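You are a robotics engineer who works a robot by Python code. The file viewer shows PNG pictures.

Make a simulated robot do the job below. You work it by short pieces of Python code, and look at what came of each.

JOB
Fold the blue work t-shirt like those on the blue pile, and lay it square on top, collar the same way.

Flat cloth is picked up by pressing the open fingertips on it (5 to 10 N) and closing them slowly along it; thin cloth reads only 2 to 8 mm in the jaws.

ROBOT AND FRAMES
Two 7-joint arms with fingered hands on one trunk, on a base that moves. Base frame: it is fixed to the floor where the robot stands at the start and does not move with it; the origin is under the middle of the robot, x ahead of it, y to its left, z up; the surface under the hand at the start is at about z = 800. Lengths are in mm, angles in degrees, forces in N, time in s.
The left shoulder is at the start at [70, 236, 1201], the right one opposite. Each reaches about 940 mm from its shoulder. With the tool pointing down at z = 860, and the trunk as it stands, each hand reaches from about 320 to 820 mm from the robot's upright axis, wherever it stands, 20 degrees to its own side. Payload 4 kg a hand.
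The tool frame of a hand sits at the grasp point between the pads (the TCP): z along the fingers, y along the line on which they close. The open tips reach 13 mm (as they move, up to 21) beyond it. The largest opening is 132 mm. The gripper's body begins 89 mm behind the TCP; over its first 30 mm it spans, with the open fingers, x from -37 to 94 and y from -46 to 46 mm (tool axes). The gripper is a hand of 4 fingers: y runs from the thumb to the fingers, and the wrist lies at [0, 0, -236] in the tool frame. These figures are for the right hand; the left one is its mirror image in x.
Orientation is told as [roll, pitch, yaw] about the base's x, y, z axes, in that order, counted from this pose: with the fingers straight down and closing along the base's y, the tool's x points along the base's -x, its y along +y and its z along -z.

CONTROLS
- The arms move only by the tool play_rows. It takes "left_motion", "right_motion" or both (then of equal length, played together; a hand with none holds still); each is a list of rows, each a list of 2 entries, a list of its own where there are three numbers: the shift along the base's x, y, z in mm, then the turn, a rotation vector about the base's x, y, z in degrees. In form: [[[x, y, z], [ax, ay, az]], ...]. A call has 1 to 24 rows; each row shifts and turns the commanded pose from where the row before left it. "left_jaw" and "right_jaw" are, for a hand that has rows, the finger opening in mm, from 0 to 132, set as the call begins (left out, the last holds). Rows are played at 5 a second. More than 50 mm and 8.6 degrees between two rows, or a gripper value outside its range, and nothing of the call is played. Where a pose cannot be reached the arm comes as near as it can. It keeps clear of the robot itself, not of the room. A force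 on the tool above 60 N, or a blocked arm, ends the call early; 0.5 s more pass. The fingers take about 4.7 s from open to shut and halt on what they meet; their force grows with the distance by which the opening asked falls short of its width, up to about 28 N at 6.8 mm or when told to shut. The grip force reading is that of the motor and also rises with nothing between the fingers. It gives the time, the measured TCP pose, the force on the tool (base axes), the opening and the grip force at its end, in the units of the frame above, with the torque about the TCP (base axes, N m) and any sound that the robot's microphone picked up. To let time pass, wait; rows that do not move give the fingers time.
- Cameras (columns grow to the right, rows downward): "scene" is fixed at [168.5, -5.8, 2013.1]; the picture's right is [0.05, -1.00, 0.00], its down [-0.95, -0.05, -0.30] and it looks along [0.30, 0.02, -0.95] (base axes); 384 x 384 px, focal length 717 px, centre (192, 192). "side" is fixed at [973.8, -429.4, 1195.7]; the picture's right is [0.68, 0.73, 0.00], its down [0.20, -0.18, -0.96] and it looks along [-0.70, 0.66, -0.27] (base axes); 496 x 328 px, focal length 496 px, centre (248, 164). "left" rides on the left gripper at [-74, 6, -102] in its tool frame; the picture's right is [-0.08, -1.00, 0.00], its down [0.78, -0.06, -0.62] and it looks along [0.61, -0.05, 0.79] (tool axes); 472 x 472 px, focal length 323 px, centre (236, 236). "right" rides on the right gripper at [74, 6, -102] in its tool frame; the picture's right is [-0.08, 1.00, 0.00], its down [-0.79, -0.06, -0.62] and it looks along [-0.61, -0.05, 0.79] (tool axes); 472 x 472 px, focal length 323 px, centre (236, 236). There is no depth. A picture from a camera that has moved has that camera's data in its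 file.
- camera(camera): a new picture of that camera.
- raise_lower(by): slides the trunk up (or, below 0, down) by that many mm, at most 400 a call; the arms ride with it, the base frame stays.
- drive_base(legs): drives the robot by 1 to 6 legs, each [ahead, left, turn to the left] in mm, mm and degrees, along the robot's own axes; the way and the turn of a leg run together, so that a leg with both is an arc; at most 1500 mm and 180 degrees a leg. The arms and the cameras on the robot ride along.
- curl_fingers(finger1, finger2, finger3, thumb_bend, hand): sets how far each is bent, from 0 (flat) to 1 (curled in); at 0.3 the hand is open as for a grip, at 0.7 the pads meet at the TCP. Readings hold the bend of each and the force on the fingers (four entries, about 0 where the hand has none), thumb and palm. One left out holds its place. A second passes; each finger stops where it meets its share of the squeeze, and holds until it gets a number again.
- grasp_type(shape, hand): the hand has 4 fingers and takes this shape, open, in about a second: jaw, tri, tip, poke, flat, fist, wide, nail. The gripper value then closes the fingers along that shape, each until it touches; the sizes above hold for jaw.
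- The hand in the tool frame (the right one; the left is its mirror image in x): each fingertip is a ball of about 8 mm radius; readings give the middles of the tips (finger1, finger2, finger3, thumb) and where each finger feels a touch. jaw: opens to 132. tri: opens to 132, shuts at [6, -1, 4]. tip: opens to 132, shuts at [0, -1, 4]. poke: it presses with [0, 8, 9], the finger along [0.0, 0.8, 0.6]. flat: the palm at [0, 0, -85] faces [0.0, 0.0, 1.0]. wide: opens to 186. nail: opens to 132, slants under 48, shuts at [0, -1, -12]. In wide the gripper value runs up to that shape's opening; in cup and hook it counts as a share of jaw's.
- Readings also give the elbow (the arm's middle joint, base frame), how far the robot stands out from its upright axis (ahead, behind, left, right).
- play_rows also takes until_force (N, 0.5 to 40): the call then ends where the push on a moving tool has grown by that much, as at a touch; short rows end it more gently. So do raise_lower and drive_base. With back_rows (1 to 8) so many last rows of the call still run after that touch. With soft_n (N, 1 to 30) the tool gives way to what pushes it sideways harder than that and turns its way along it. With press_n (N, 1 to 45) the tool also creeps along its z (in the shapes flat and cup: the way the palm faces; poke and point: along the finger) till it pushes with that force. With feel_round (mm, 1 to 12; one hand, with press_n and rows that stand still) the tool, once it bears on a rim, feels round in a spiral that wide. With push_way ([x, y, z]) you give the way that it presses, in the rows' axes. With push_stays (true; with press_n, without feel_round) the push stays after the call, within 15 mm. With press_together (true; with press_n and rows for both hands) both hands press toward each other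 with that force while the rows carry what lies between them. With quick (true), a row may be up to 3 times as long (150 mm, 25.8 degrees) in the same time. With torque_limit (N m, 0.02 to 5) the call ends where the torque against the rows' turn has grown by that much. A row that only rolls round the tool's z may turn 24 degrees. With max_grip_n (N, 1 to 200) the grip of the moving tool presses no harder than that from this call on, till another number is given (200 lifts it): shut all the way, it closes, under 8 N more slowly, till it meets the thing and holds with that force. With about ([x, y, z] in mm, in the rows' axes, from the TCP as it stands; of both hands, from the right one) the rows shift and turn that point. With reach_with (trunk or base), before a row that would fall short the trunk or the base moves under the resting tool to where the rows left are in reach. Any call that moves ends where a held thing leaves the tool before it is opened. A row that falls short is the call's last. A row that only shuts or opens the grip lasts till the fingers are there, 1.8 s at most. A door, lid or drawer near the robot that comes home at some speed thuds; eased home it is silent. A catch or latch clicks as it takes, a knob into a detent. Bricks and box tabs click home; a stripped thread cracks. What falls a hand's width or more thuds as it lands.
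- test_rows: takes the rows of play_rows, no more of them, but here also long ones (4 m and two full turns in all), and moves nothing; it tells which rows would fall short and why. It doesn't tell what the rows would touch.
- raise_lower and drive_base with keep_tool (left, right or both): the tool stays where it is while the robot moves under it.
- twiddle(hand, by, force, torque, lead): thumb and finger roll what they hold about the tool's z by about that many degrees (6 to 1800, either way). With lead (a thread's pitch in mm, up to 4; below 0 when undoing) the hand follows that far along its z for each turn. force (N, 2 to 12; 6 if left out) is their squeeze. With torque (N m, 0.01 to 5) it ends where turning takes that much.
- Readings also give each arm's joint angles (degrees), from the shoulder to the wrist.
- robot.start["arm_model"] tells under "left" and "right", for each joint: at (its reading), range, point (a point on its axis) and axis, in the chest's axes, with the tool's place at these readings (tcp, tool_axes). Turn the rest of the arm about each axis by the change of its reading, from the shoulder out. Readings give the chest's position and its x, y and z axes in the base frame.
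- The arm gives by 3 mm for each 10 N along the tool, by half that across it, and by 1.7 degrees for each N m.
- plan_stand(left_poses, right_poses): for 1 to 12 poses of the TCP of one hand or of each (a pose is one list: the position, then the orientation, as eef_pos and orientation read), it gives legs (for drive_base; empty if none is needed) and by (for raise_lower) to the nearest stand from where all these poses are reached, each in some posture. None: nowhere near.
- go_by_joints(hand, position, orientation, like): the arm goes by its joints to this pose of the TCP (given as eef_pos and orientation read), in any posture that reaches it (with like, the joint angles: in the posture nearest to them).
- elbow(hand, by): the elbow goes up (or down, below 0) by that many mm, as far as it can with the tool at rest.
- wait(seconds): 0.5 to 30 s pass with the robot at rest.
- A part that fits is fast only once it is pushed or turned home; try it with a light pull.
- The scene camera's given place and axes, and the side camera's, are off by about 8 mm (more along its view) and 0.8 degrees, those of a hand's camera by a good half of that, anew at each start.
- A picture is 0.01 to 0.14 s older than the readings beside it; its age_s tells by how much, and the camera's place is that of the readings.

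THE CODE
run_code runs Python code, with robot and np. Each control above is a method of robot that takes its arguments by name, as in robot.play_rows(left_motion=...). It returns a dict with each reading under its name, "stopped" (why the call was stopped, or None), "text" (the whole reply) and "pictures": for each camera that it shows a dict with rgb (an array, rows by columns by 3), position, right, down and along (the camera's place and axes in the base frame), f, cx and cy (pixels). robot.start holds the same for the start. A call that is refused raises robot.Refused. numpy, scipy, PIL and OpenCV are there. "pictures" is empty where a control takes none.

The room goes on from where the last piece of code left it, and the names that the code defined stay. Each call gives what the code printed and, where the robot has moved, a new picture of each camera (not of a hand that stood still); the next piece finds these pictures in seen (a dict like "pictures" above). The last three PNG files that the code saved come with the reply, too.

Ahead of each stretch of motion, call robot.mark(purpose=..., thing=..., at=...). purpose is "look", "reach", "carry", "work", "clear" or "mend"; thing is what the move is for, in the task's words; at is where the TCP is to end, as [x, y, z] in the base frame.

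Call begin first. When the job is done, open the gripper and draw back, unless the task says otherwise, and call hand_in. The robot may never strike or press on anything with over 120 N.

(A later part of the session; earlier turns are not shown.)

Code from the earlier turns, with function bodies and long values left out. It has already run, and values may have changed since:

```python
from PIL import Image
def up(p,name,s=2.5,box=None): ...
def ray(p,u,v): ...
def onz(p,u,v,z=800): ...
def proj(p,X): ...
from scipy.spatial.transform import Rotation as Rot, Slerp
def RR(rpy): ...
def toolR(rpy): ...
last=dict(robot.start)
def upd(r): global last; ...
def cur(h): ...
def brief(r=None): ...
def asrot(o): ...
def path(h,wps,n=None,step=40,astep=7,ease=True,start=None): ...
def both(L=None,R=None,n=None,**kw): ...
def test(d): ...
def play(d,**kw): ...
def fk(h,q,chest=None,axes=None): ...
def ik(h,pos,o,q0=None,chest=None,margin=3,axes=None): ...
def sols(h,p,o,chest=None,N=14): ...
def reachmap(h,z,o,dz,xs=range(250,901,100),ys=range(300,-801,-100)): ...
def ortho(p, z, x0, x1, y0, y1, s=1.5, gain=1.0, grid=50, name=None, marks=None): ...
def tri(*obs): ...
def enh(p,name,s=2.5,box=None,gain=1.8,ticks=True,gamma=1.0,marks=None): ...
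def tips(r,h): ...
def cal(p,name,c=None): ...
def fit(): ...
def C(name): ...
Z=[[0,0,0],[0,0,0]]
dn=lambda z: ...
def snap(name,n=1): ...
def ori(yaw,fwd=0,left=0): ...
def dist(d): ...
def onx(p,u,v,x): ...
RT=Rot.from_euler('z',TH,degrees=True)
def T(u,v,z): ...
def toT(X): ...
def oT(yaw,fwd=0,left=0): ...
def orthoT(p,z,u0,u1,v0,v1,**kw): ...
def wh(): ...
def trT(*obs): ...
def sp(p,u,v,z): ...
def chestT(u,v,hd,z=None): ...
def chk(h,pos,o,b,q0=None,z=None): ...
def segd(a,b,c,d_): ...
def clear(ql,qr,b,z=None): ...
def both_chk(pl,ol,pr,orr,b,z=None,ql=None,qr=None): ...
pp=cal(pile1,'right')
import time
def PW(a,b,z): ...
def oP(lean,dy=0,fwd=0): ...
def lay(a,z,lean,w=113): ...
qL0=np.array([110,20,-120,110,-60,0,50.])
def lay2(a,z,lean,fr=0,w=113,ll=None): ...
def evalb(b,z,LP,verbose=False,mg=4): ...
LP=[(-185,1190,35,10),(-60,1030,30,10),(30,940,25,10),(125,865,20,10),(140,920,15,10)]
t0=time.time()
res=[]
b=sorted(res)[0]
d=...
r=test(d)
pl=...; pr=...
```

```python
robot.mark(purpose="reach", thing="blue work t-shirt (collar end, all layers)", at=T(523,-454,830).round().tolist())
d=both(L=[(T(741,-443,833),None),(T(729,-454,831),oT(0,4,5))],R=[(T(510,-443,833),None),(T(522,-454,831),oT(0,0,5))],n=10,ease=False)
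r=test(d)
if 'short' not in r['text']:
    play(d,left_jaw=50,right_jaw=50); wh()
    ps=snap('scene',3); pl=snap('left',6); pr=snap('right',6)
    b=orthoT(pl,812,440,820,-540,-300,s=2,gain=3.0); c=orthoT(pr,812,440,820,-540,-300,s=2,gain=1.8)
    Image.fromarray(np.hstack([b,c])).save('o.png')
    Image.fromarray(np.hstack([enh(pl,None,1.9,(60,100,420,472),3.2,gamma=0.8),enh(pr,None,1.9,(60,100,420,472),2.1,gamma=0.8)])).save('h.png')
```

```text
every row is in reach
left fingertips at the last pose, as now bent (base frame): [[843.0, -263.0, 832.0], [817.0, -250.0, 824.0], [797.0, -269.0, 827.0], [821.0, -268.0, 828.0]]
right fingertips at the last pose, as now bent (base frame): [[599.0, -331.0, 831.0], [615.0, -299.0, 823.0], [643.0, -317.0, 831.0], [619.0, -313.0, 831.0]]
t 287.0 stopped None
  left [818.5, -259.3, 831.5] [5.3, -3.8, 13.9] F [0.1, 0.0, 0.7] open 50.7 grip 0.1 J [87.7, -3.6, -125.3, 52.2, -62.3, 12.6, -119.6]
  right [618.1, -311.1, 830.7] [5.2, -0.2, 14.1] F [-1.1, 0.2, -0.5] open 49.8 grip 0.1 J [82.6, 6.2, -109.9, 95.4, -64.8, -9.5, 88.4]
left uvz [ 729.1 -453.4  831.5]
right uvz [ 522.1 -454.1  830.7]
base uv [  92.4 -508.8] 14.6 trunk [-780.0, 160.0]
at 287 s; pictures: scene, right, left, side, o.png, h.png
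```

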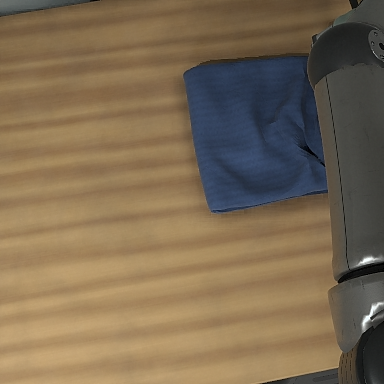

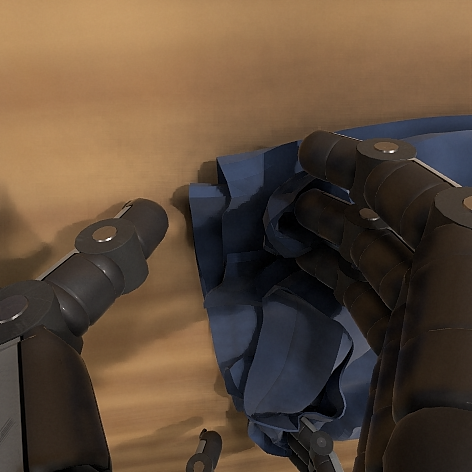

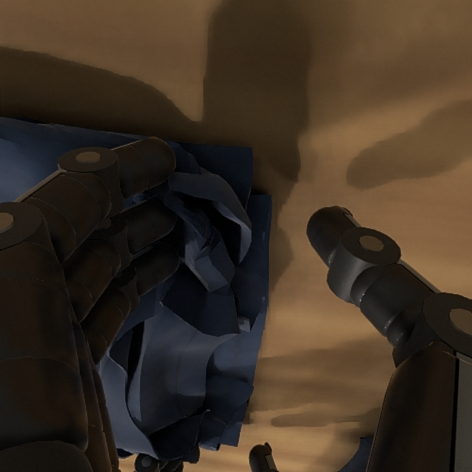

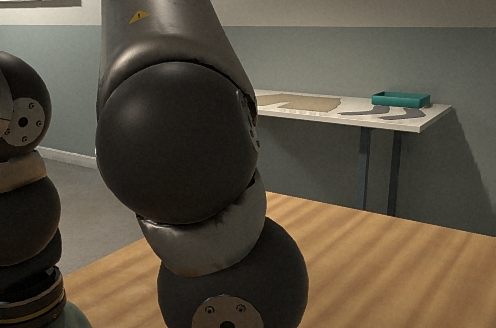

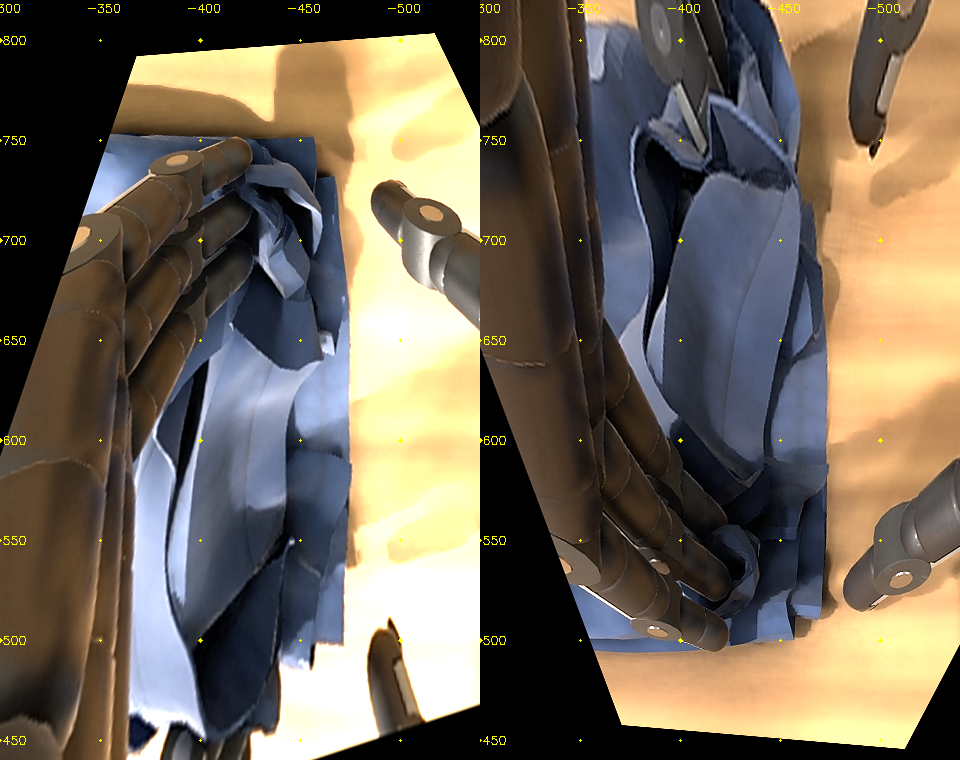

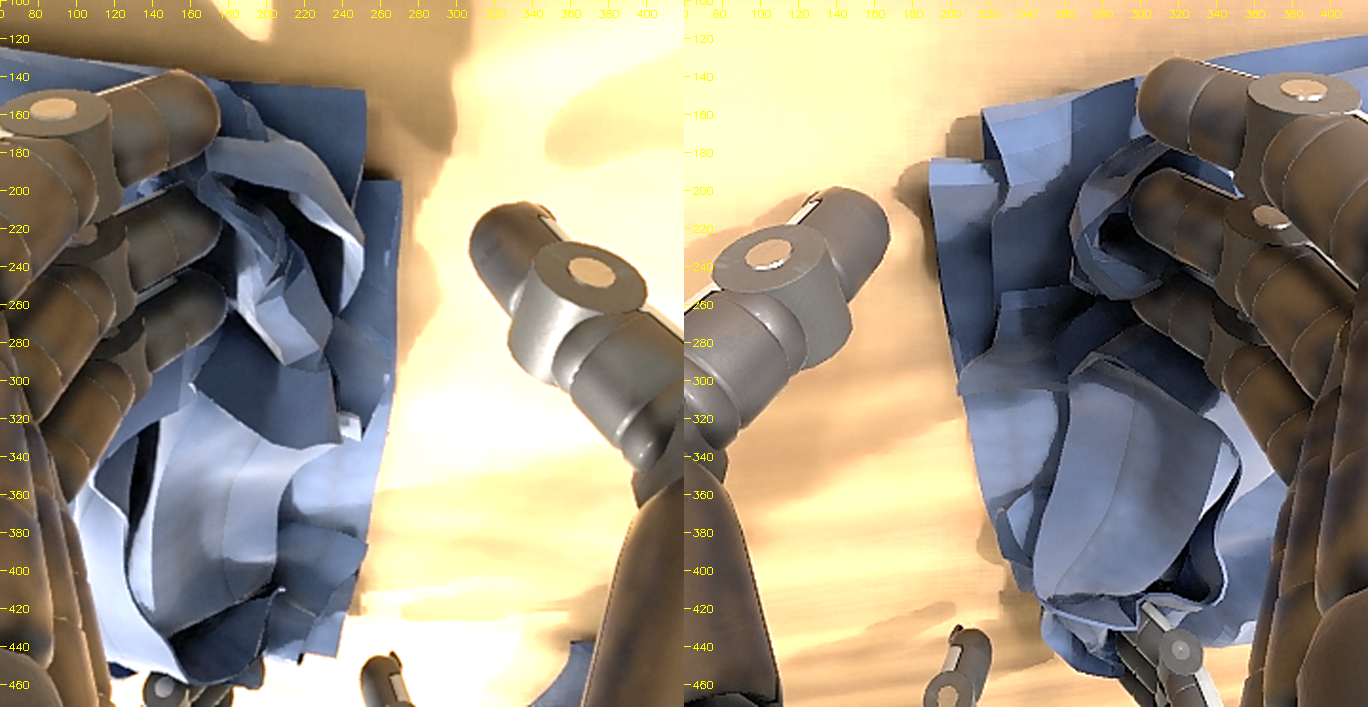

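```python
d=both(L=[(T(725,-452,821),None)],R=[(T(524,-452,821),None)],n=2,ease=False)
play(d)
r=play({'left_motion':[Z]*5,'right_motion':[Z]*5},press_n=5); wh()
r=play({'left_motion':[Z]*11,'right_motion':[Z]*11},press_n=5,left_jaw=0,right_jaw=0); wh()
print(last['left_fingertips'],last['right_fingertips'],last['left_finger forces'],last['right_finger forces'])
pl=snap('left',6); pr=snap('right',6)
Image.fromarray(np.hstack([enh(pl,None,1.9,(60,100,420,472),3.2,gamma=0.8),enh(pr,None,1.9,(60,100,420,472),2.1,gamma=0.8)])).save('h.png')
```

```text
t 287.9 stopped None
  left [814.1, -259.8, 821.5] [5.4, -3.8, 13.9] F [0.3, 0.1, 2.7] open 50.9 grip 0.0 J [86.8, -3.5, -125.6, 52.5, -61.7, 11.8, -119.3]
  right [619.4, -309.6, 821.3] [5.3, -0.2, 14.2] F [-1.0, -0.5, 0.9] open 49.8 grip 0.1 J [81.7, 5.8, -110.4, 93.8, -63.9, -9.9, 87.3]
t 289.3 stopped None
  left [814.7, -260.2, 820.2] [5.5, -3.7, 13.9] F [-0.4, 0.0, 3.9] open 50.7 grip 0.0 J [86.5, -3.9, -125.8, 51.6, -61.7, 12.1, -119.5]
  right [619.5, -309.4, 818.9] [5.5, -0.3, 14.2] F [-0.8, -1.0, 3.8] open 49.8 grip 0.1 J [81.4, 5.8, -110.5, 93.6, -63.6, -10.1, 87.0]
left uvz [ 725.2 -453.4  820.2]
right uvz [ 523.9 -452.8  818.9]
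base uv [  92.4 -508.8] 14.6 trunk [-780.0, 160.0]
t 294.4 stopped None
  left [813.6, -258.4, 821.7] [5.5, -3.8, 13.9] F [-0.6, 1.6, 5.0] open 0.0 grip 28.3 J [86.7, -3.6, -125.7, 52.3, -61.8, 11.9, -119.3]
  right [619.4, -307.4, 819.8] [5.6, -0.4, 14.3] F [0.0, 2.4, 5.3] open 0.0 grip 27.8 J [81.4, 5.7, -110.4, 93.6, -63.5, -10.2, 86.9]
left uvz [ 724.6 -451.4  821.7]
right uvz [ 524.3 -450.9  819.8]
base uv [  92.4 -508.8] 14.6 trunk [-780.0, 160.0]
[[-22.6, -12.9, -2.2], [0.1, 14.3, 7.2], [22.0, 4.7, 3.2], [0.6, -4.9, 2.5]] [[22.9, -9.6, -2.5], [0.3, 21.3, 4.8], [-22.7, 3.2, 4.1], [0.2, 0.9, 0.2]] [0.0, 0.1, 0.0, 0.0, 0.1, 0.1] [0.1, 0.0, 0.0, 0.0, 0.0, 0.0]
at 294 s; pictures: scene, right, left, side, h.png
```

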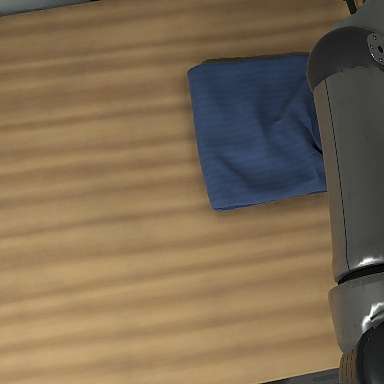

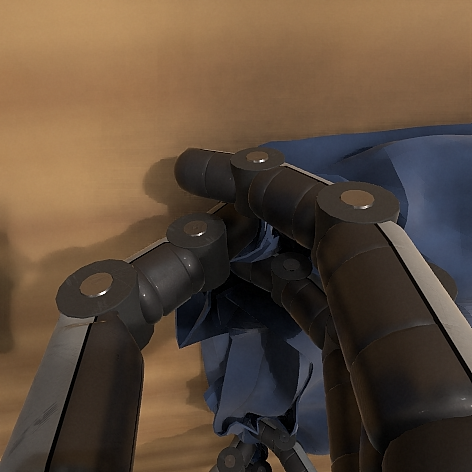

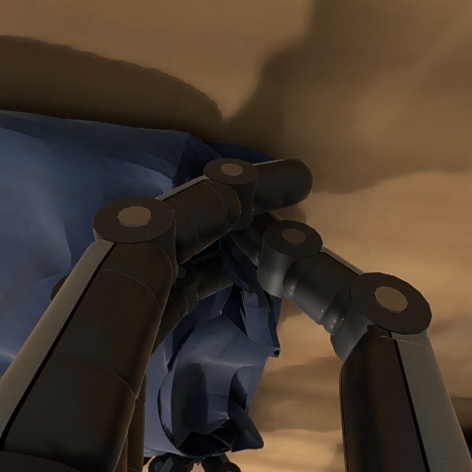

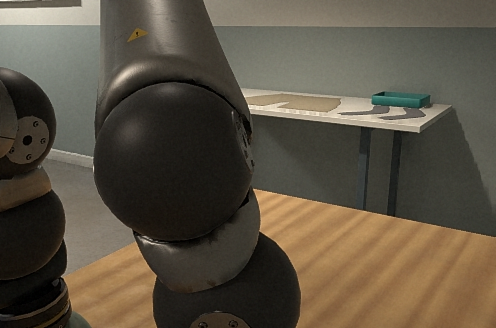

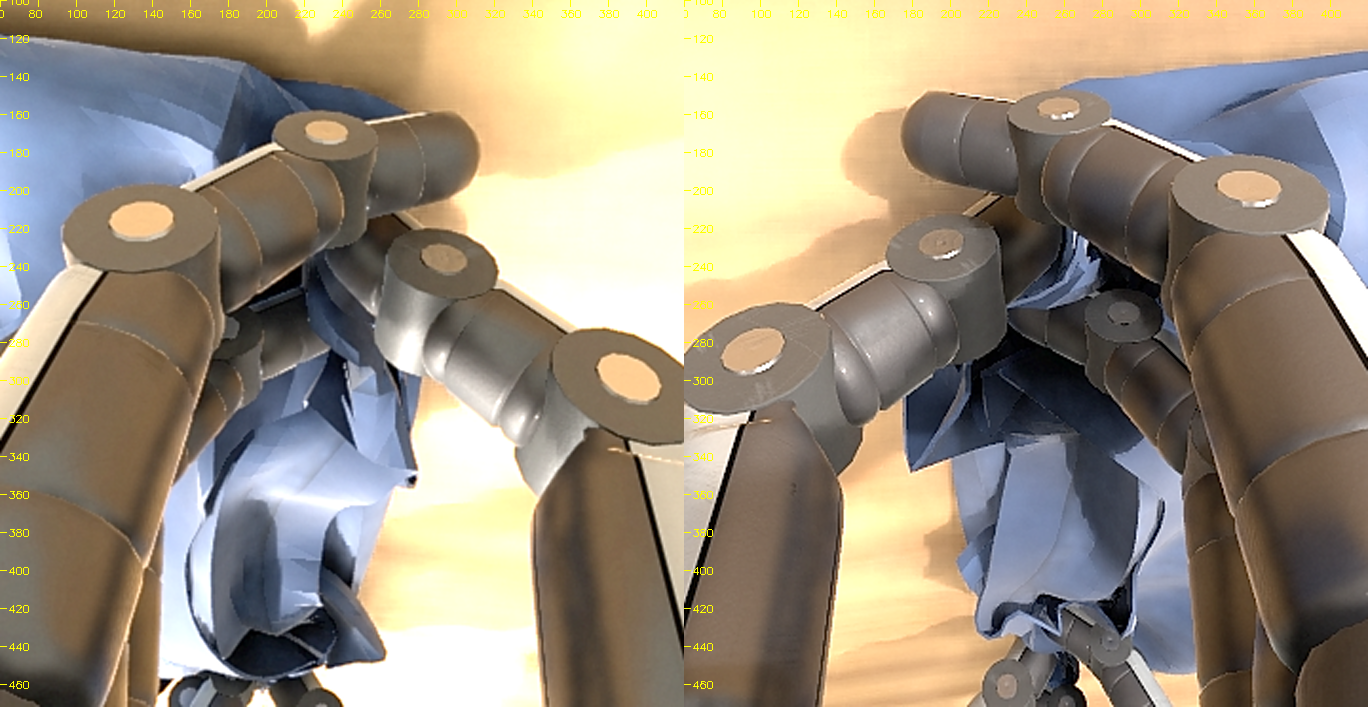

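```python
robot.mark(purpose="carry", thing="folded blue work t-shirt (lift by the collar end)", at=T(520,-430,900).round().tolist())
d=both(L=[(T(729,-432,900),None)],R=[(T(520,-432,900),None)],step=18)
r=test(d)
if 'short' not in r['text']:
    play(d); wh()
    ps=snap('scene',3); pl=snap('left',6); pr=snap('right',6)
    orthoT(ps,820,420,860,-520,-40,s=1.6,gain=1.4,name='s.png')
    Image.fromarray(np.hstack([enh(pl,None,1.6,None,3.0,gamma=0.85),enh(pr,None,1.6,None,1.9,gamma=0.85)])).save('h.png')
```

```text
every row is in reach
left fingertips at the last pose, as now bent (base frame): [[839.0, -246.0, 900.0], [811.0, -225.0, 892.0], [790.0, -240.0, 893.0], [815.0, -244.0, 895.0]]
right fingertips at the last pose, as now bent (base frame): [[591.0, -306.0, 898.0], [605.0, -269.0, 894.0], [632.0, -281.0, 893.0], [610.0, -290.0, 897.0]]
t 296.2 stopped None
  left [813.6, -239.2, 898.1] [5.3, -3.7, 13.9] F [-1.4, 0.1, 0.2] open 0.0 grip 28.5 J [95.6, 2.4, -121.9, 62.6, -66.6, 13.0, -118.3]
  right [611.0, -291.1, 897.3] [4.9, 0.0, 14.2] F [0.1, 0.7, -1.5] open 0.0 grip 27.8 J [87.7, 4.3, -103.4, 98.1, -72.0, -4.7, 93.6]
left uvz [ 729.3 -432.7  898.1]
right uvz [ 520.2 -433.   897.3]
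base uv [  92.4 -508.8] 14.6 trunk [-780.0, 160.0]
at 296 s; pictures: scene, right, left, side, s.png, h.png
```

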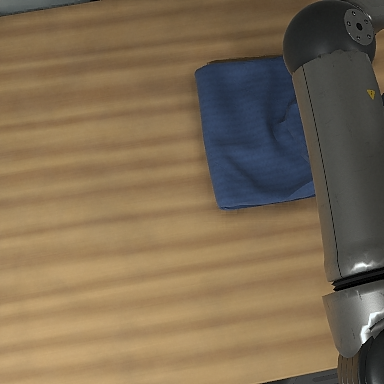

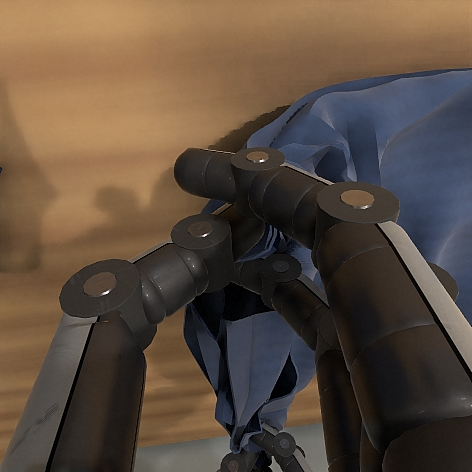

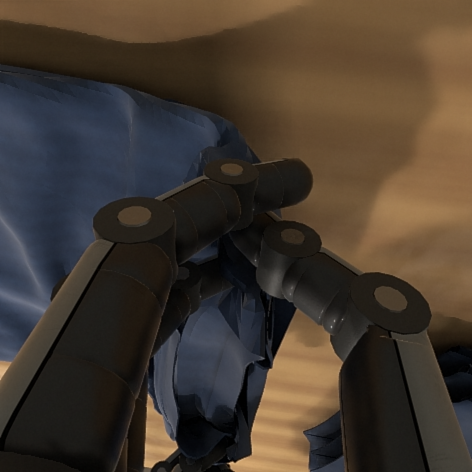

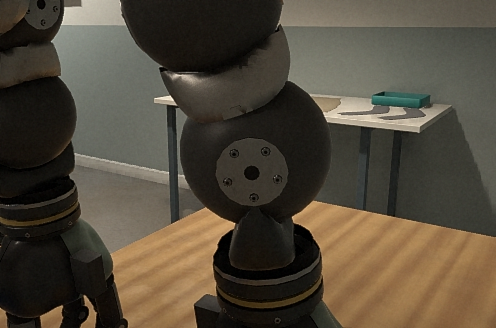

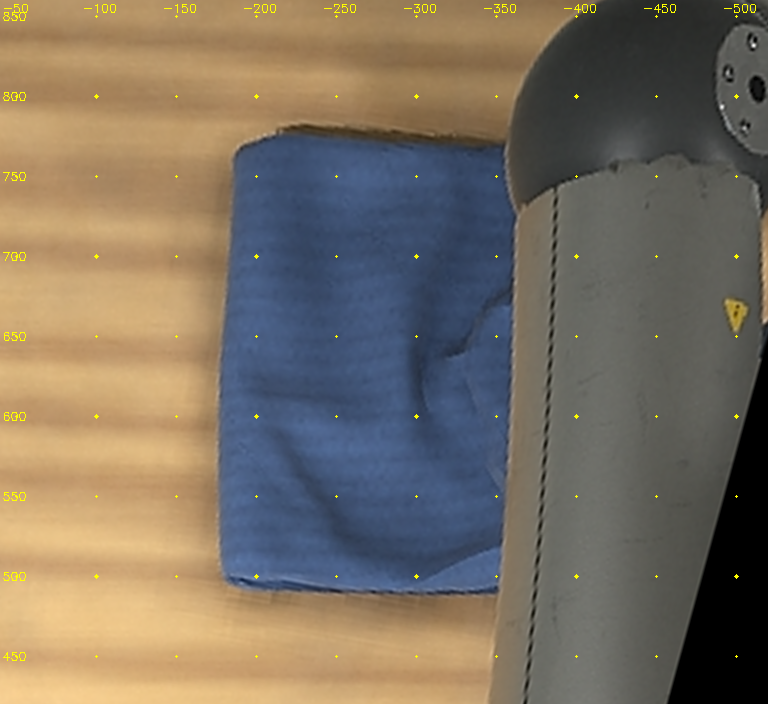

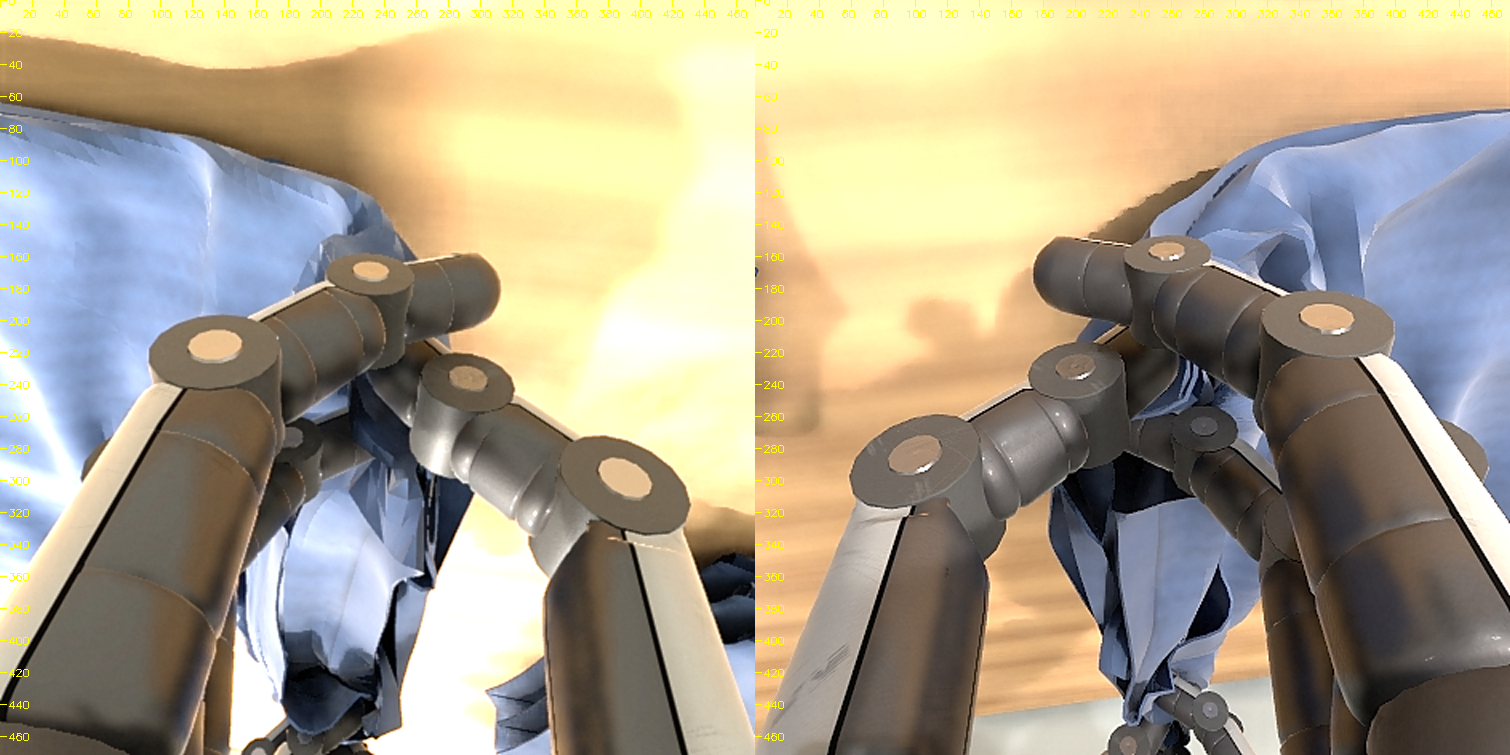

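```python
W=105
def hold(u,v,z,phi,lean=0,fl=0,fr=0,w=None):
    w=w or W
    e=np.array([np.cos(np.radians(phi)),np.sin(np.radians(phi))])
    Rz=Rot.from_euler('z',phi,degrees=True)
    # lean>0: tips toward the finger side (fold end); fl/fr>0: tips outward
    ol=RT*Rz*ori(0,fl,lean); orr=RT*Rz*ori(0,-fr,lean)
    return (T(u+w*e[0],v+w*e[1],z),ol),(T(u-w*e[0],v-w*e[1],z),orr)
def evalp(P,b,z,ql=None,qr=None,mg=4):
    ql=np.array(last['left_joint angles']) if ql is None else ql; qr=np.array(last['right_joint angles']) if qr is None else qr
    c,A=chestT(*b,z=z)
    for w_ in P:
        (p1,o1),(p2,o2)=hold(*w_)
        ql,e1=ik('left',p1,o1,q0=ql,chest=c,axes=A,margin=mg); qr,e2=ik('right',p2,o2,q0=qr,chest=c,axes=A,margin=mg)
        print(w_,'L',ql.round(0),round(e1,1),'R',qr.round(0),round(e2,1),clear(ql,qr,b,z))
    return ql,qr
print(toT(PW(-175,0,0)),toT(PW(120,0,0)))
for z in (1300,1420):
    print(z)
    P=[(620,-425,1000,0,4,4,0),(610,-420,1100,5,2,3,0),(600,-440,1160,25,0,0,0),(590,-480,1180,55,0,0,0),(570,-530,1185,90,5,0,0),(540,-600,1185,120,15,0,3)]
    ql,qr=evalp(P,(92,-509,0.3),z)
    P=[(458,-691,1185,120,15,0,3),(420,-800,1185,145,25,0,7),(370,-895,1180,167.5,35,0,10),(370,-895,1140,167.5,35,0,10),(400,-760,1000,167.5,30,0,10),(435,-605,868,167.5,20,0,10)]
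    evalp(P,(10,-600,0.3),z,ql,qr)
```

```text
[ 369.2 -893.8    0. ] [ 433.  -605.8    0. ]
1300
(620, -425, 1000, 0, 4, 4, 0) L [ 105.    7. -118.   69.  -73.   18. -119.] 0.0 R [ 97.   3. -95. 100. -80.   5.  98.] 0.0 (125, [[500.0, -256.0, 1379.0], [509.0, -729.0, 1340.0]])
(610, -420, 1100, 5, 2, 3, 0) L [ 114.   11. -114.   71.  -80.   26. -117.] 0.0 R [113.   2. -94. 102. -80.  21.  96.] 0.0 (139, [[480.0, -235.0, 1434.0], [485.0, -726.0, 1433.0]])
(600, -440, 1160, 25, 0, 0, 0) L [ 123.   12. -119.   74.  -80.   37.  -99.] 0.0 R [123.  10. -96. 107. -80.  31.  74.] 0.0 (165, [[456.0, -224.0, 1479.0], [455.0, -771.0, 1489.0]])
(590, -480, 1180, 55, 0, 0, 0) L [ 128.   18. -116.   86.  -80.   37.  -62.] 0.0 R [ 128.   21. -101.  111.  -80.   34.   34.] 0.0 (181, [[435.0, -193.0, 1499.0], [429.0, -841.0, 1504.0]])
(570, -530, 1185, 90, 5, 0, 0) L [ 130.   19. -110.   99.  -80.   41.  -15.] 0.0 R [ 132.   25. -114.  103.  -80.   41.  -18.] 0.0 (181, [[425.0, -185.0, 1510.0], [412.0, -865.0, 1512.0]])
(540, -600, 1185, 120, 15, 0, 3) L [122.  19. -95. 106. -77.  44.  32.] 0.0 R [ 138.   13. -134.   92.  -80.   52.  -63.] 0.0 (150, [[448.0, -191.0, 1479.0], [407.0, -800.0, 1543.0]])
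(458, -691, 1185, 120, 15, 0, 3) L [122.  19. -95. 106. -77.  44.  32.] 0.0 R [ 138.   13. -134.   92.  -80.   52.  -63.] 0.0 (150, [[366.0, -282.0, 1479.0], [325.0, -891.0, 1543.0]])
(420, -800, 1185, 145, 25, 0, 7) L [111.   9. -82. 109. -67.  32.  78.] 0.0 R [ 143.   11. -143.   99.  -80.   45.  -89.] 3.2 (124, [[400.0, -339.0, 1432.0], [308.0, -880.0, 1561.0]])
(370, -895, 1180, 167.5, 35, 0, 10) L [106.  -6. -77. 110. -60.   8. 113.] 0.0 R [ 148.   15. -143.  118.  -80.   28.  -97.] 0.7 (119, [[404.0, -432.0, 1405.0], [280.0, -907.0, 1577.0]])
(370, -895, 1140, 167.5, 35, 0, 10) L [103.  -7. -82. 111. -58.   3. 111.] 0.0 R [ 143.   16. -143.  119.  -78.   24.  -93.] 0.0 (125, [[410.0, -434.0, 1382.0], [305.0, -910.0, 1557.0]])
(400, -760, 1000, 167.5, 30, 0, 10) L [ 91.  12. -97. 126. -54.  -8.  98.] 0.0 R [ 121.   -0. -137.  105.  -71.   20.  -78.] 0.0 (122, [[424.0, -320.0, 1305.0], [390.0, -810.0, 1460.0]])
(435, -605, 868, 167.5, 20, 0, 10) L [  84.   30. -113.  126.  -51.  -15.   74.] 0.0 R [ 101.  -18. -139.   76.  -63.   19.  -77.] 0.0 (114, [[389.0, -213.0, 1255.0], [403.0, -708.0, 1341.0]])
1420
(620, -425, 1000, 0, 4, 4, 0) L [  93.    4. -123.   63.  -64.   12. -119.] 0.0 R [  86.    1. -105.   93.  -71.   -5.   92.] 0.0 (123, [[509.0, -271.0, 1425.0], [509.0, -718.0, 1388.0]])
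(610, -420, 1100, 5, 2, 3, 0) L [ 103.   11. -117.   73.  -71.   16. -114.] 0.0 R [ 96.   1. -98. 100. -80.   4.  94.] 0.0 (142, [[500.0, -231.0, 1487.0], [509.0, -720.0, 1452.0]])
(600, -440, 1160, 25, 0, 0, 0) L [ 107.   17. -111.   77.  -78.   20.  -96.] 0.0 R [106.   9. -98. 110. -80.  13.  76.] 0.0 (188, [[489.0, -200.0, 1512.0], [498.0, -767.0, 1513.0]])
(590, -480, 1180, 55, 0, 0, 0) L [ 110.   22. -108.   90.  -80.   19.  -58.] 0.0 R [ 110.   22. -100.  115.  -80.   16.   38.] 0.0 (199, [[476.0, -169.0, 1527.0], [478.0, -844.0, 1531.0]])
(570, -530, 1185, 90, 5, 0, 0) L [ 111.   22. -105.  103.  -80.   23.  -11.] 0.0 R [ 114.   29. -108.  107.  -79.   23.  -13.] 0.0 (197, [[472.0, -168.0, 1536.0], [459.0, -884.0, 1540.0]])
(540, -600, 1185, 120, 15, 0, 3) L [104.  19. -95. 110. -77.  26.  33.] 0.0 R [ 120.   20. -124.   95.  -80.   33.  -55.] 0.0 (170, [[488.0, -188.0, 1503.0], [461.0, -837.0, 1575.0]])
(458, -691, 1185, 120, 15, 0, 3) L [104.  19. -95. 110. -77.  26.  33.] 0.0 R [ 120.   20. -124.   95.  -80.   33.  -55.] 0.0 (170, [[406.0, -279.0, 1503.0], [379.0, -928.0, 1575.0]])
(420, -800, 1185, 145, 25, 0, 7) L [ 95.   8. -86. 111. -69.  15.  73.] 0.0 R [ 126.   17. -136.  101.  -80.   29.  -79.] 0.0 (148, [[425.0, -346.0, 1454.0], [369.0, -913.0, 1601.0]])
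(370, -895, 1180, 167.5, 35, 0, 10) L [ 88.  -8. -85. 110. -61.  -9. 103.] 0.0 R [ 129.   18. -140.  119.  -80.   13.  -86.] 0.0 (128, [[419.0, -439.0, 1412.0], [356.0, -922.0, 1617.0]])
(370, -895, 1140, 167.5, 35, 0, 10) L [ 84.  -7. -90. 109. -58. -12.  99.] 0.0 R [ 124.   17. -142.  117.  -78.    9.  -84.] 0.0 (129, [[418.0, -438.0, 1387.0], [374.0, -916.0, 1590.0]])
(400, -760, 1000, 167.5, 30, 0, 10) L [  74.   13. -105.  116.  -49.  -19.   80.] 0.0 R [ 103.   -2. -139.   94.  -72.    7.  -78.] 0.0 (123, [[409.0, -316.0, 1321.0], [424.0, -803.0, 1474.0]])
(435, -605, 868, 167.5, 20, 0, 10) L [  69.   28. -118.  110.  -40.  -20.   58.] 0.0 R [  79.  -19. -139.   52.  -67.    7.  -89.] 0.0 (124, [[372.0, -226.0, 1294.0], [391.0, -701.0, 1334.0]])
at 296 s; pictures: none, as the robot has not moved
```

```python
robot.mark(purpose="carry", thing="folded blue work t-shirt to the blue pile", at=PW(120,105,868).round().tolist())
r=upd(robot.raise_lower(by=100)); brief(r); wh()
def hpath(P,**kw):
    H=[hold(*w_) for w_ in P]
    return both(L=[h[0] for h in H],R=[h[1] for h in H],**kw)
P=[(618,-425,1080,0,3,3,0),(608,-430,1150,8,2,2,0),(598,-450,1185,28,0,0,0),(588,-485,1200,55,0,0,0),(575,-520,1200,80,4,0,0),(560,-555,1200,100,8,0,0)]
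d=hpath(P,step=34,astep=6.5); print(len(d['left_motion'])); dist(d)
r=test(d)
if 'short' not in r['text']:
    play(d); wh()
    pl=snap('left',4); pr=snap('right',4); pd=snap('side',3)
    Image.fromarray(np.hstack([enh(pl,None,1.6,None,3.0,gamma=0.85),enh(pr,None,1.6,None,1.9,gamma=0.85)])).save('h.png')
    enh(pd,'d.png',2,None,1.5)
```

```text
t 298.0 stopped None
  left [814.4, -239.3, 997.1] [5.3, -3.7, 13.9] F [-1.1, -0.1, -0.1] open 0.0 grip 28.3 J [95.4, 2.4, -121.8, 62.5, -66.6, 12.9, -118.4]
  right [611.1, -291.2, 995.8] [5.0, 0.0, 14.3] F [0.5, 0.4, -1.0] open 0.0 grip 28.0 J [88.2, 4.3, -104.2, 98.4, -71.0, -4.5, 93.8]
left uvz [ 730.1 -433.   997.1]
right uvz [ 520.2 -433.1  995.8]
base uv [  92.4 -508.8] 14.6 trunk [-880.0, 60.0]
21
[210. 211. 210. 209. 210. 209. 209. 209. 210. 209. 209. 209. 210. 210.
 210. 209. 210. 210. 210. 210. 210.]
every row is in reach
left fingertips at the last pose, as now bent (base frame): [[638.0, -277.0, 1201.0], [622.0, -310.0, 1195.0], [642.0, -326.0, 1199.0], [639.0, -302.0, 1198.0]]
right fingertips at the last pose, as now bent (base frame): [[741.0, -512.0, 1202.0], [701.0, -505.0, 1200.0], [714.0, -474.0, 1199.0], [719.0, -497.0, 1203.0]]
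t 303.6 stopped None
  left [636.4, -303.4, 1199.7] [7.9, -0.1, 114.2] F [0.1, -0.5, -0.7] open 0.0 grip 27.8 J [123.4, 18.5, -111.9, 108.0, -69.0, 34.3, 8.2]
  right [722.5, -495.2, 1201.2] [8.1, -0.2, 114.2] F [-1.3, 0.8, -1.5] open 0.0 grip 28.1 J [129.4, 25.9, -124.5, 106.4, -69.2, 36.5, -25.5]
left uvz [ 541.7 -451.2 1199.7]
right uvz [ 577.8 -658.3 1201.2]
base uv [  92.4 -508.8] 14.6 trunk [-880.0, 60.0]
at 304 s; pictures: scene, right, left, side, h.png, d.png
```

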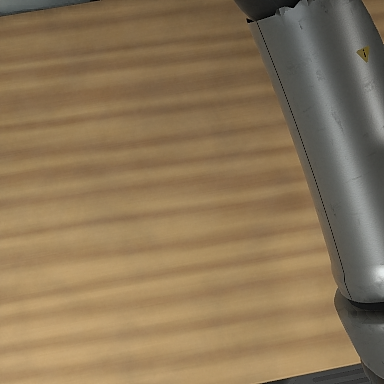

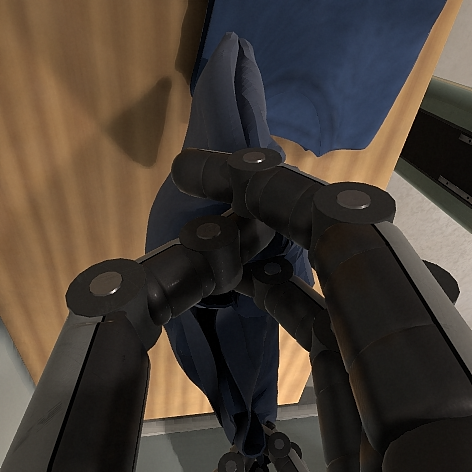

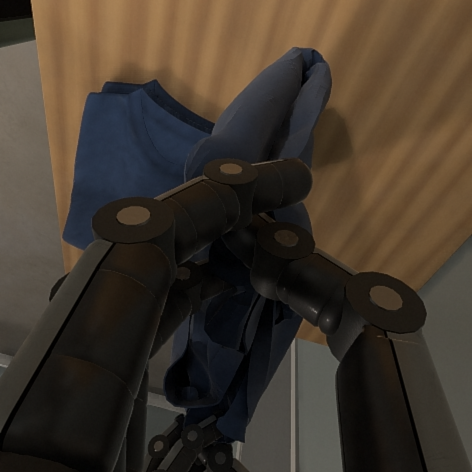

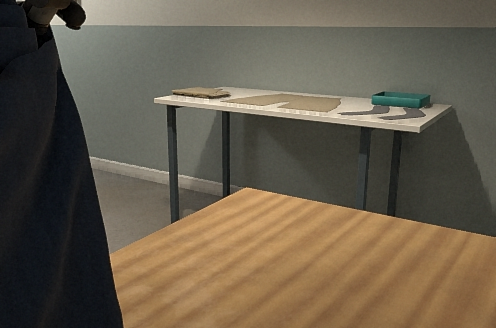

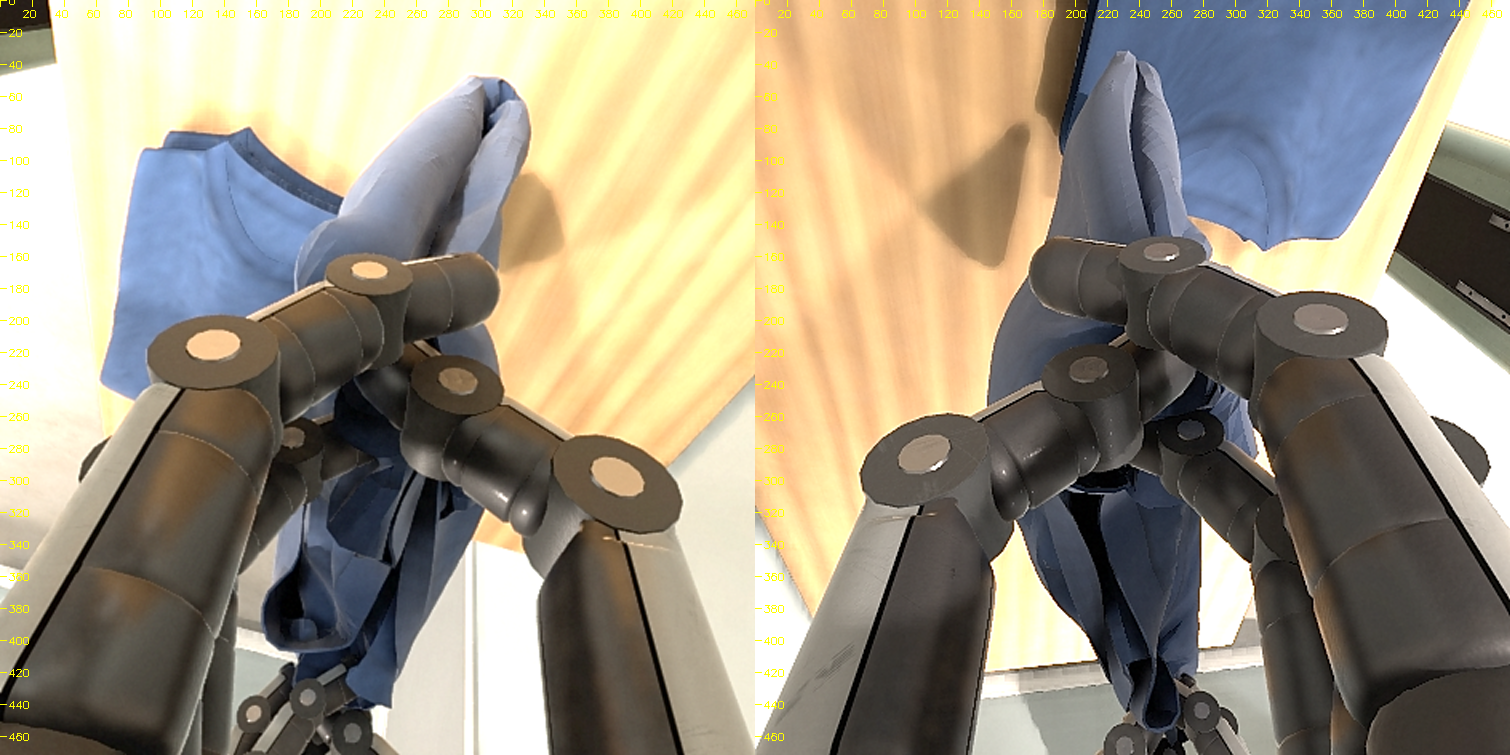

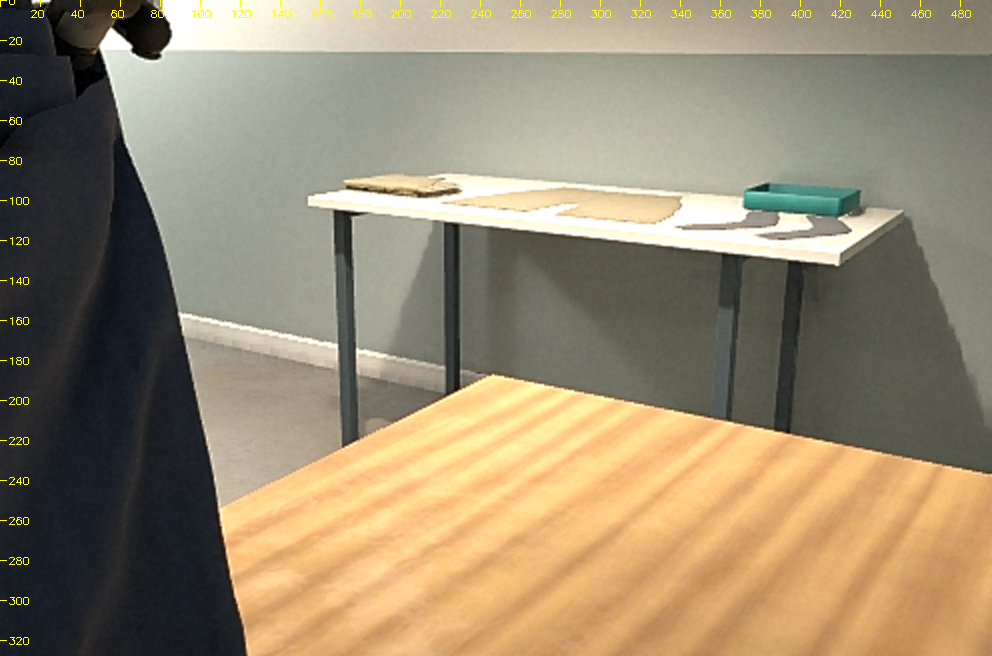

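```python
mk=[(496,-427,847),(640,-423,847),(430,-469,847),(706,-456,847),(443,-782,847),(715,-775,847)]
a=ortho(pl,847,380,780,-830,-380,s=1.7,gain=2.6,marks=mk); b=ortho(pr,847,380,780,-830,-380,s=1.7,gain=1.7,marks=mk)
Image.fromarray(np.hstack([a,b])).save('o.png')
enh(pl,'l.png',3.5,(50,30,350,270),2.8)
enh(pr,'r.png',3.5,(180,0,472,180),1.9)
```

```text
at 304 s; pictures: o.png, l.png, r.png
```

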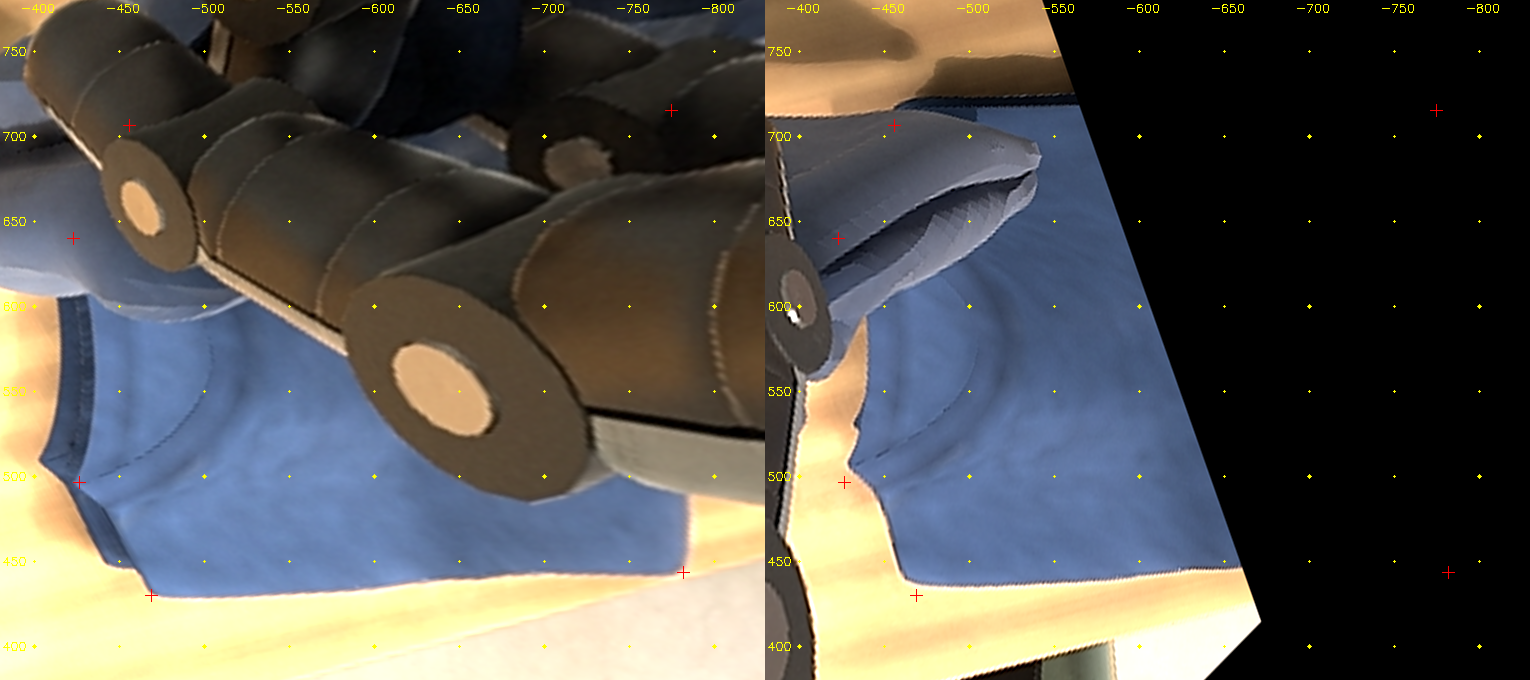

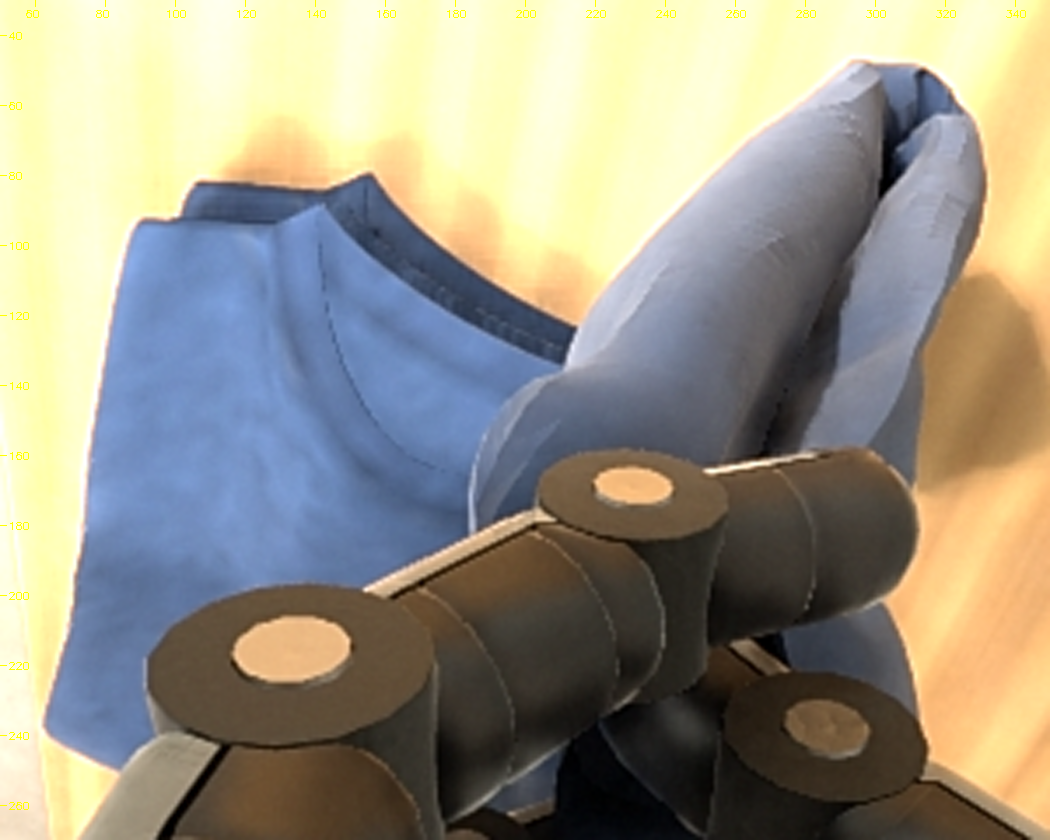

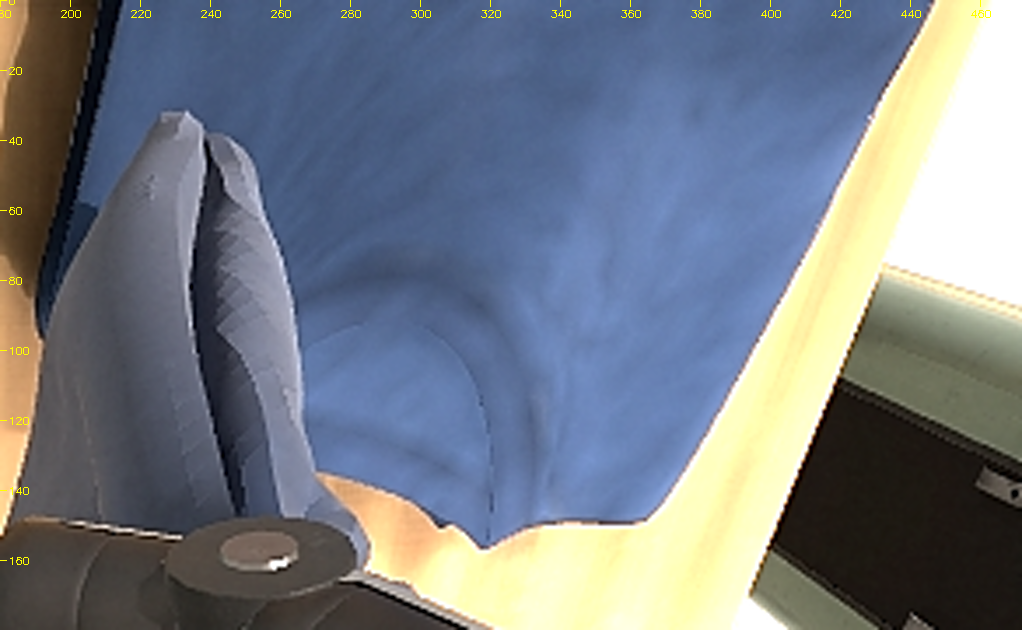

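```python
pl2,pr2=pl,pr
for nm,obs in (('tip',[(pl,142.3,88.5),(pr,319,156.5),(pp,165.5,10)]),('sh',[(pl,88,93),(pr,366,148.5),(pp,101,27)]),('tip2',[(pl,156,79.5),(pr,306,151),(pp,174,3.5)])):
    print(nm,tri(*obs),tri(*obs[:2]))
for z in (847,840,835,830):
    print(z,[onz(pp,u,v,z)[:2].round(0).tolist() for u,v in ((165.5,10),(284,55),(101,27),(316,101),(88.5,233),(237,270.5))])
# packet's lower corners: nearest approach of the ray to the vertical below 140 from the middle
C0=(cur('left')[0]+cur('right')[0])/2; e=(cur('left')[0]-cur('right')[0]); e[2]=0; e/=np.linalg.norm(e); n_=np.cross([0,0,1],e)
for p,uv in((pl,(310,52)),(pr,(238,35))):
    for z in (880,900,920,940):
        X=onz(p,*uv,z); print(z,round((X-C0)@e),round((X-C0)@n_),end=' | ')
    print()
```

```text
tip (array([ 494.9, -427.8,  834. ]), [1.9, 3.8, 2.0]) (array([ 496. , -427. ,  834.9]), [2.8, 2.8])
sh (array([ 433. , -466.9,  850.4]), [2.9, 6.6, 3.8]) (array([ 435.3, -465.4,  851.6]), [4.7, 4.7])
tip2 (array([ 499.2, -420.5,  795.5]), [1.8, 5.9, 4.2]) (array([ 501.7, -419. ,  797.7]), [3.7, 3.7])
847 [[495.0, -428.0], [640.0, -421.0], [429.0, -470.0], [703.0, -455.0], [442.0, -787.0], [715.0, -779.0]]
840 [[494.0, -429.0], [642.0, -422.0], [427.0, -472.0], [705.0, -456.0], [440.0, -793.0], [717.0, -785.0]]
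835 [[494.0, -429.0], [642.0, -422.0], [425.0, -473.0], [707.0, -457.0], [439.0, -798.0], [719.0, -790.0]]
830 [[493.0, -430.0], [643.0, -423.0], [424.0, -474.0], [708.0, -457.0], [437.0, -802.0], [720.0, -794.0]]
880 123 -37 | 900 126 -36 | 920 128 -34 | 940 131 -33 | 
880 -134 51 | 900 -136 48 | 920 -138 46 | 940 -141 43 |
at 304 s; pictures: none, as the robot has not moved
```

```python
r=upd(robot.drive_base(legs=[[-82,-91,0]])); brief(r); wh()
c0=toT(PW(-192,0,0))
P=[(448,-735,1198,122,15,0,3),(410,-825,1192,146,24,0,7),(c0[0],c0[1],1180,167.5,33,0,10)]
d=hpath(P,step=30,astep=5.5); print(len(d['left_motion'])); dist(d)
r=test(d)
if 'short' not in r['text']:
    play(d); wh()
    pl=snap('left',4); pr=snap('right',4)
    Image.fromarray(np.hstack([enh(pl,None,1.6,None,2.6,gamma=0.9),enh(pr,None,1.6,None,1.7,gamma=0.9)])).save('h.png')
```

```text
t 305.7 stopped None
  left [577.8, -414.2, 1200.6] [7.8, -0.2, 114.1] F [0.3, -0.8, 0.0] open 0.0 grip 28.0 J [123.4, 18.5, -111.9, 107.9, -69.0, 34.4, 8.1]
  right [664.3, -605.7, 1201.8] [8.0, -0.4, 114.1] F [-0.9, 1.0, -1.5] open 0.0 grip 28.0 J [129.3, 25.9, -124.5, 106.3, -69.2, 36.5, -25.5]
left uvz [ 457.6 -544.1 1200.6]
right uvz [ 494.1 -751.  1201.8]
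base uv [   9.3 -598.8] 14.5 trunk [-880.0, 60.0]
16
[210. 210. 210. 210. 209. 208. 207. 207. 208. 209. 210. 211. 211. 211.
 210. 210.]
every row is in reach
left fingertips at the last pose, as now bent (base frame): [[451.0, -782.0, 1174.0], [475.0, -810.0, 1182.0], [498.0, -796.0, 1180.0], [475.0, -793.0, 1178.0]]
right fingertips at the last pose, as now bent (base frame): [[707.0, -775.0, 1179.0], [685.0, -810.0, 1187.0], [662.0, -784.0, 1173.0], [684.0, -791.0, 1186.0]]
t 309.7 stopped None
  left [475.2, -793.2, 1179.7] [32.7, -0.1, -178.1] F [-0.5, 0.3, 0.3] open 0.0 grip 27.9 J [99.7, -11.9, -88.3, 108.0, -55.7, -1.9, 109.5]
  right [684.8, -787.1, 1179.3] [33.1, 9.4, -175.6] F [-1.1, 0.0, -1.7] open 0.0 grip 28.1 J [138.5, 18.5, -146.9, 123.3, -72.8, 15.7, -87.4]
left uvz [ 264.6 -886.  1179.7]
right uvz [ 469.2 -931.9 1179.3]
base uv [   9.5 -598.6] 14.5 trunk [-880.0, 60.0]
at 311 s; pictures: scene, right, left, side, h.png
```

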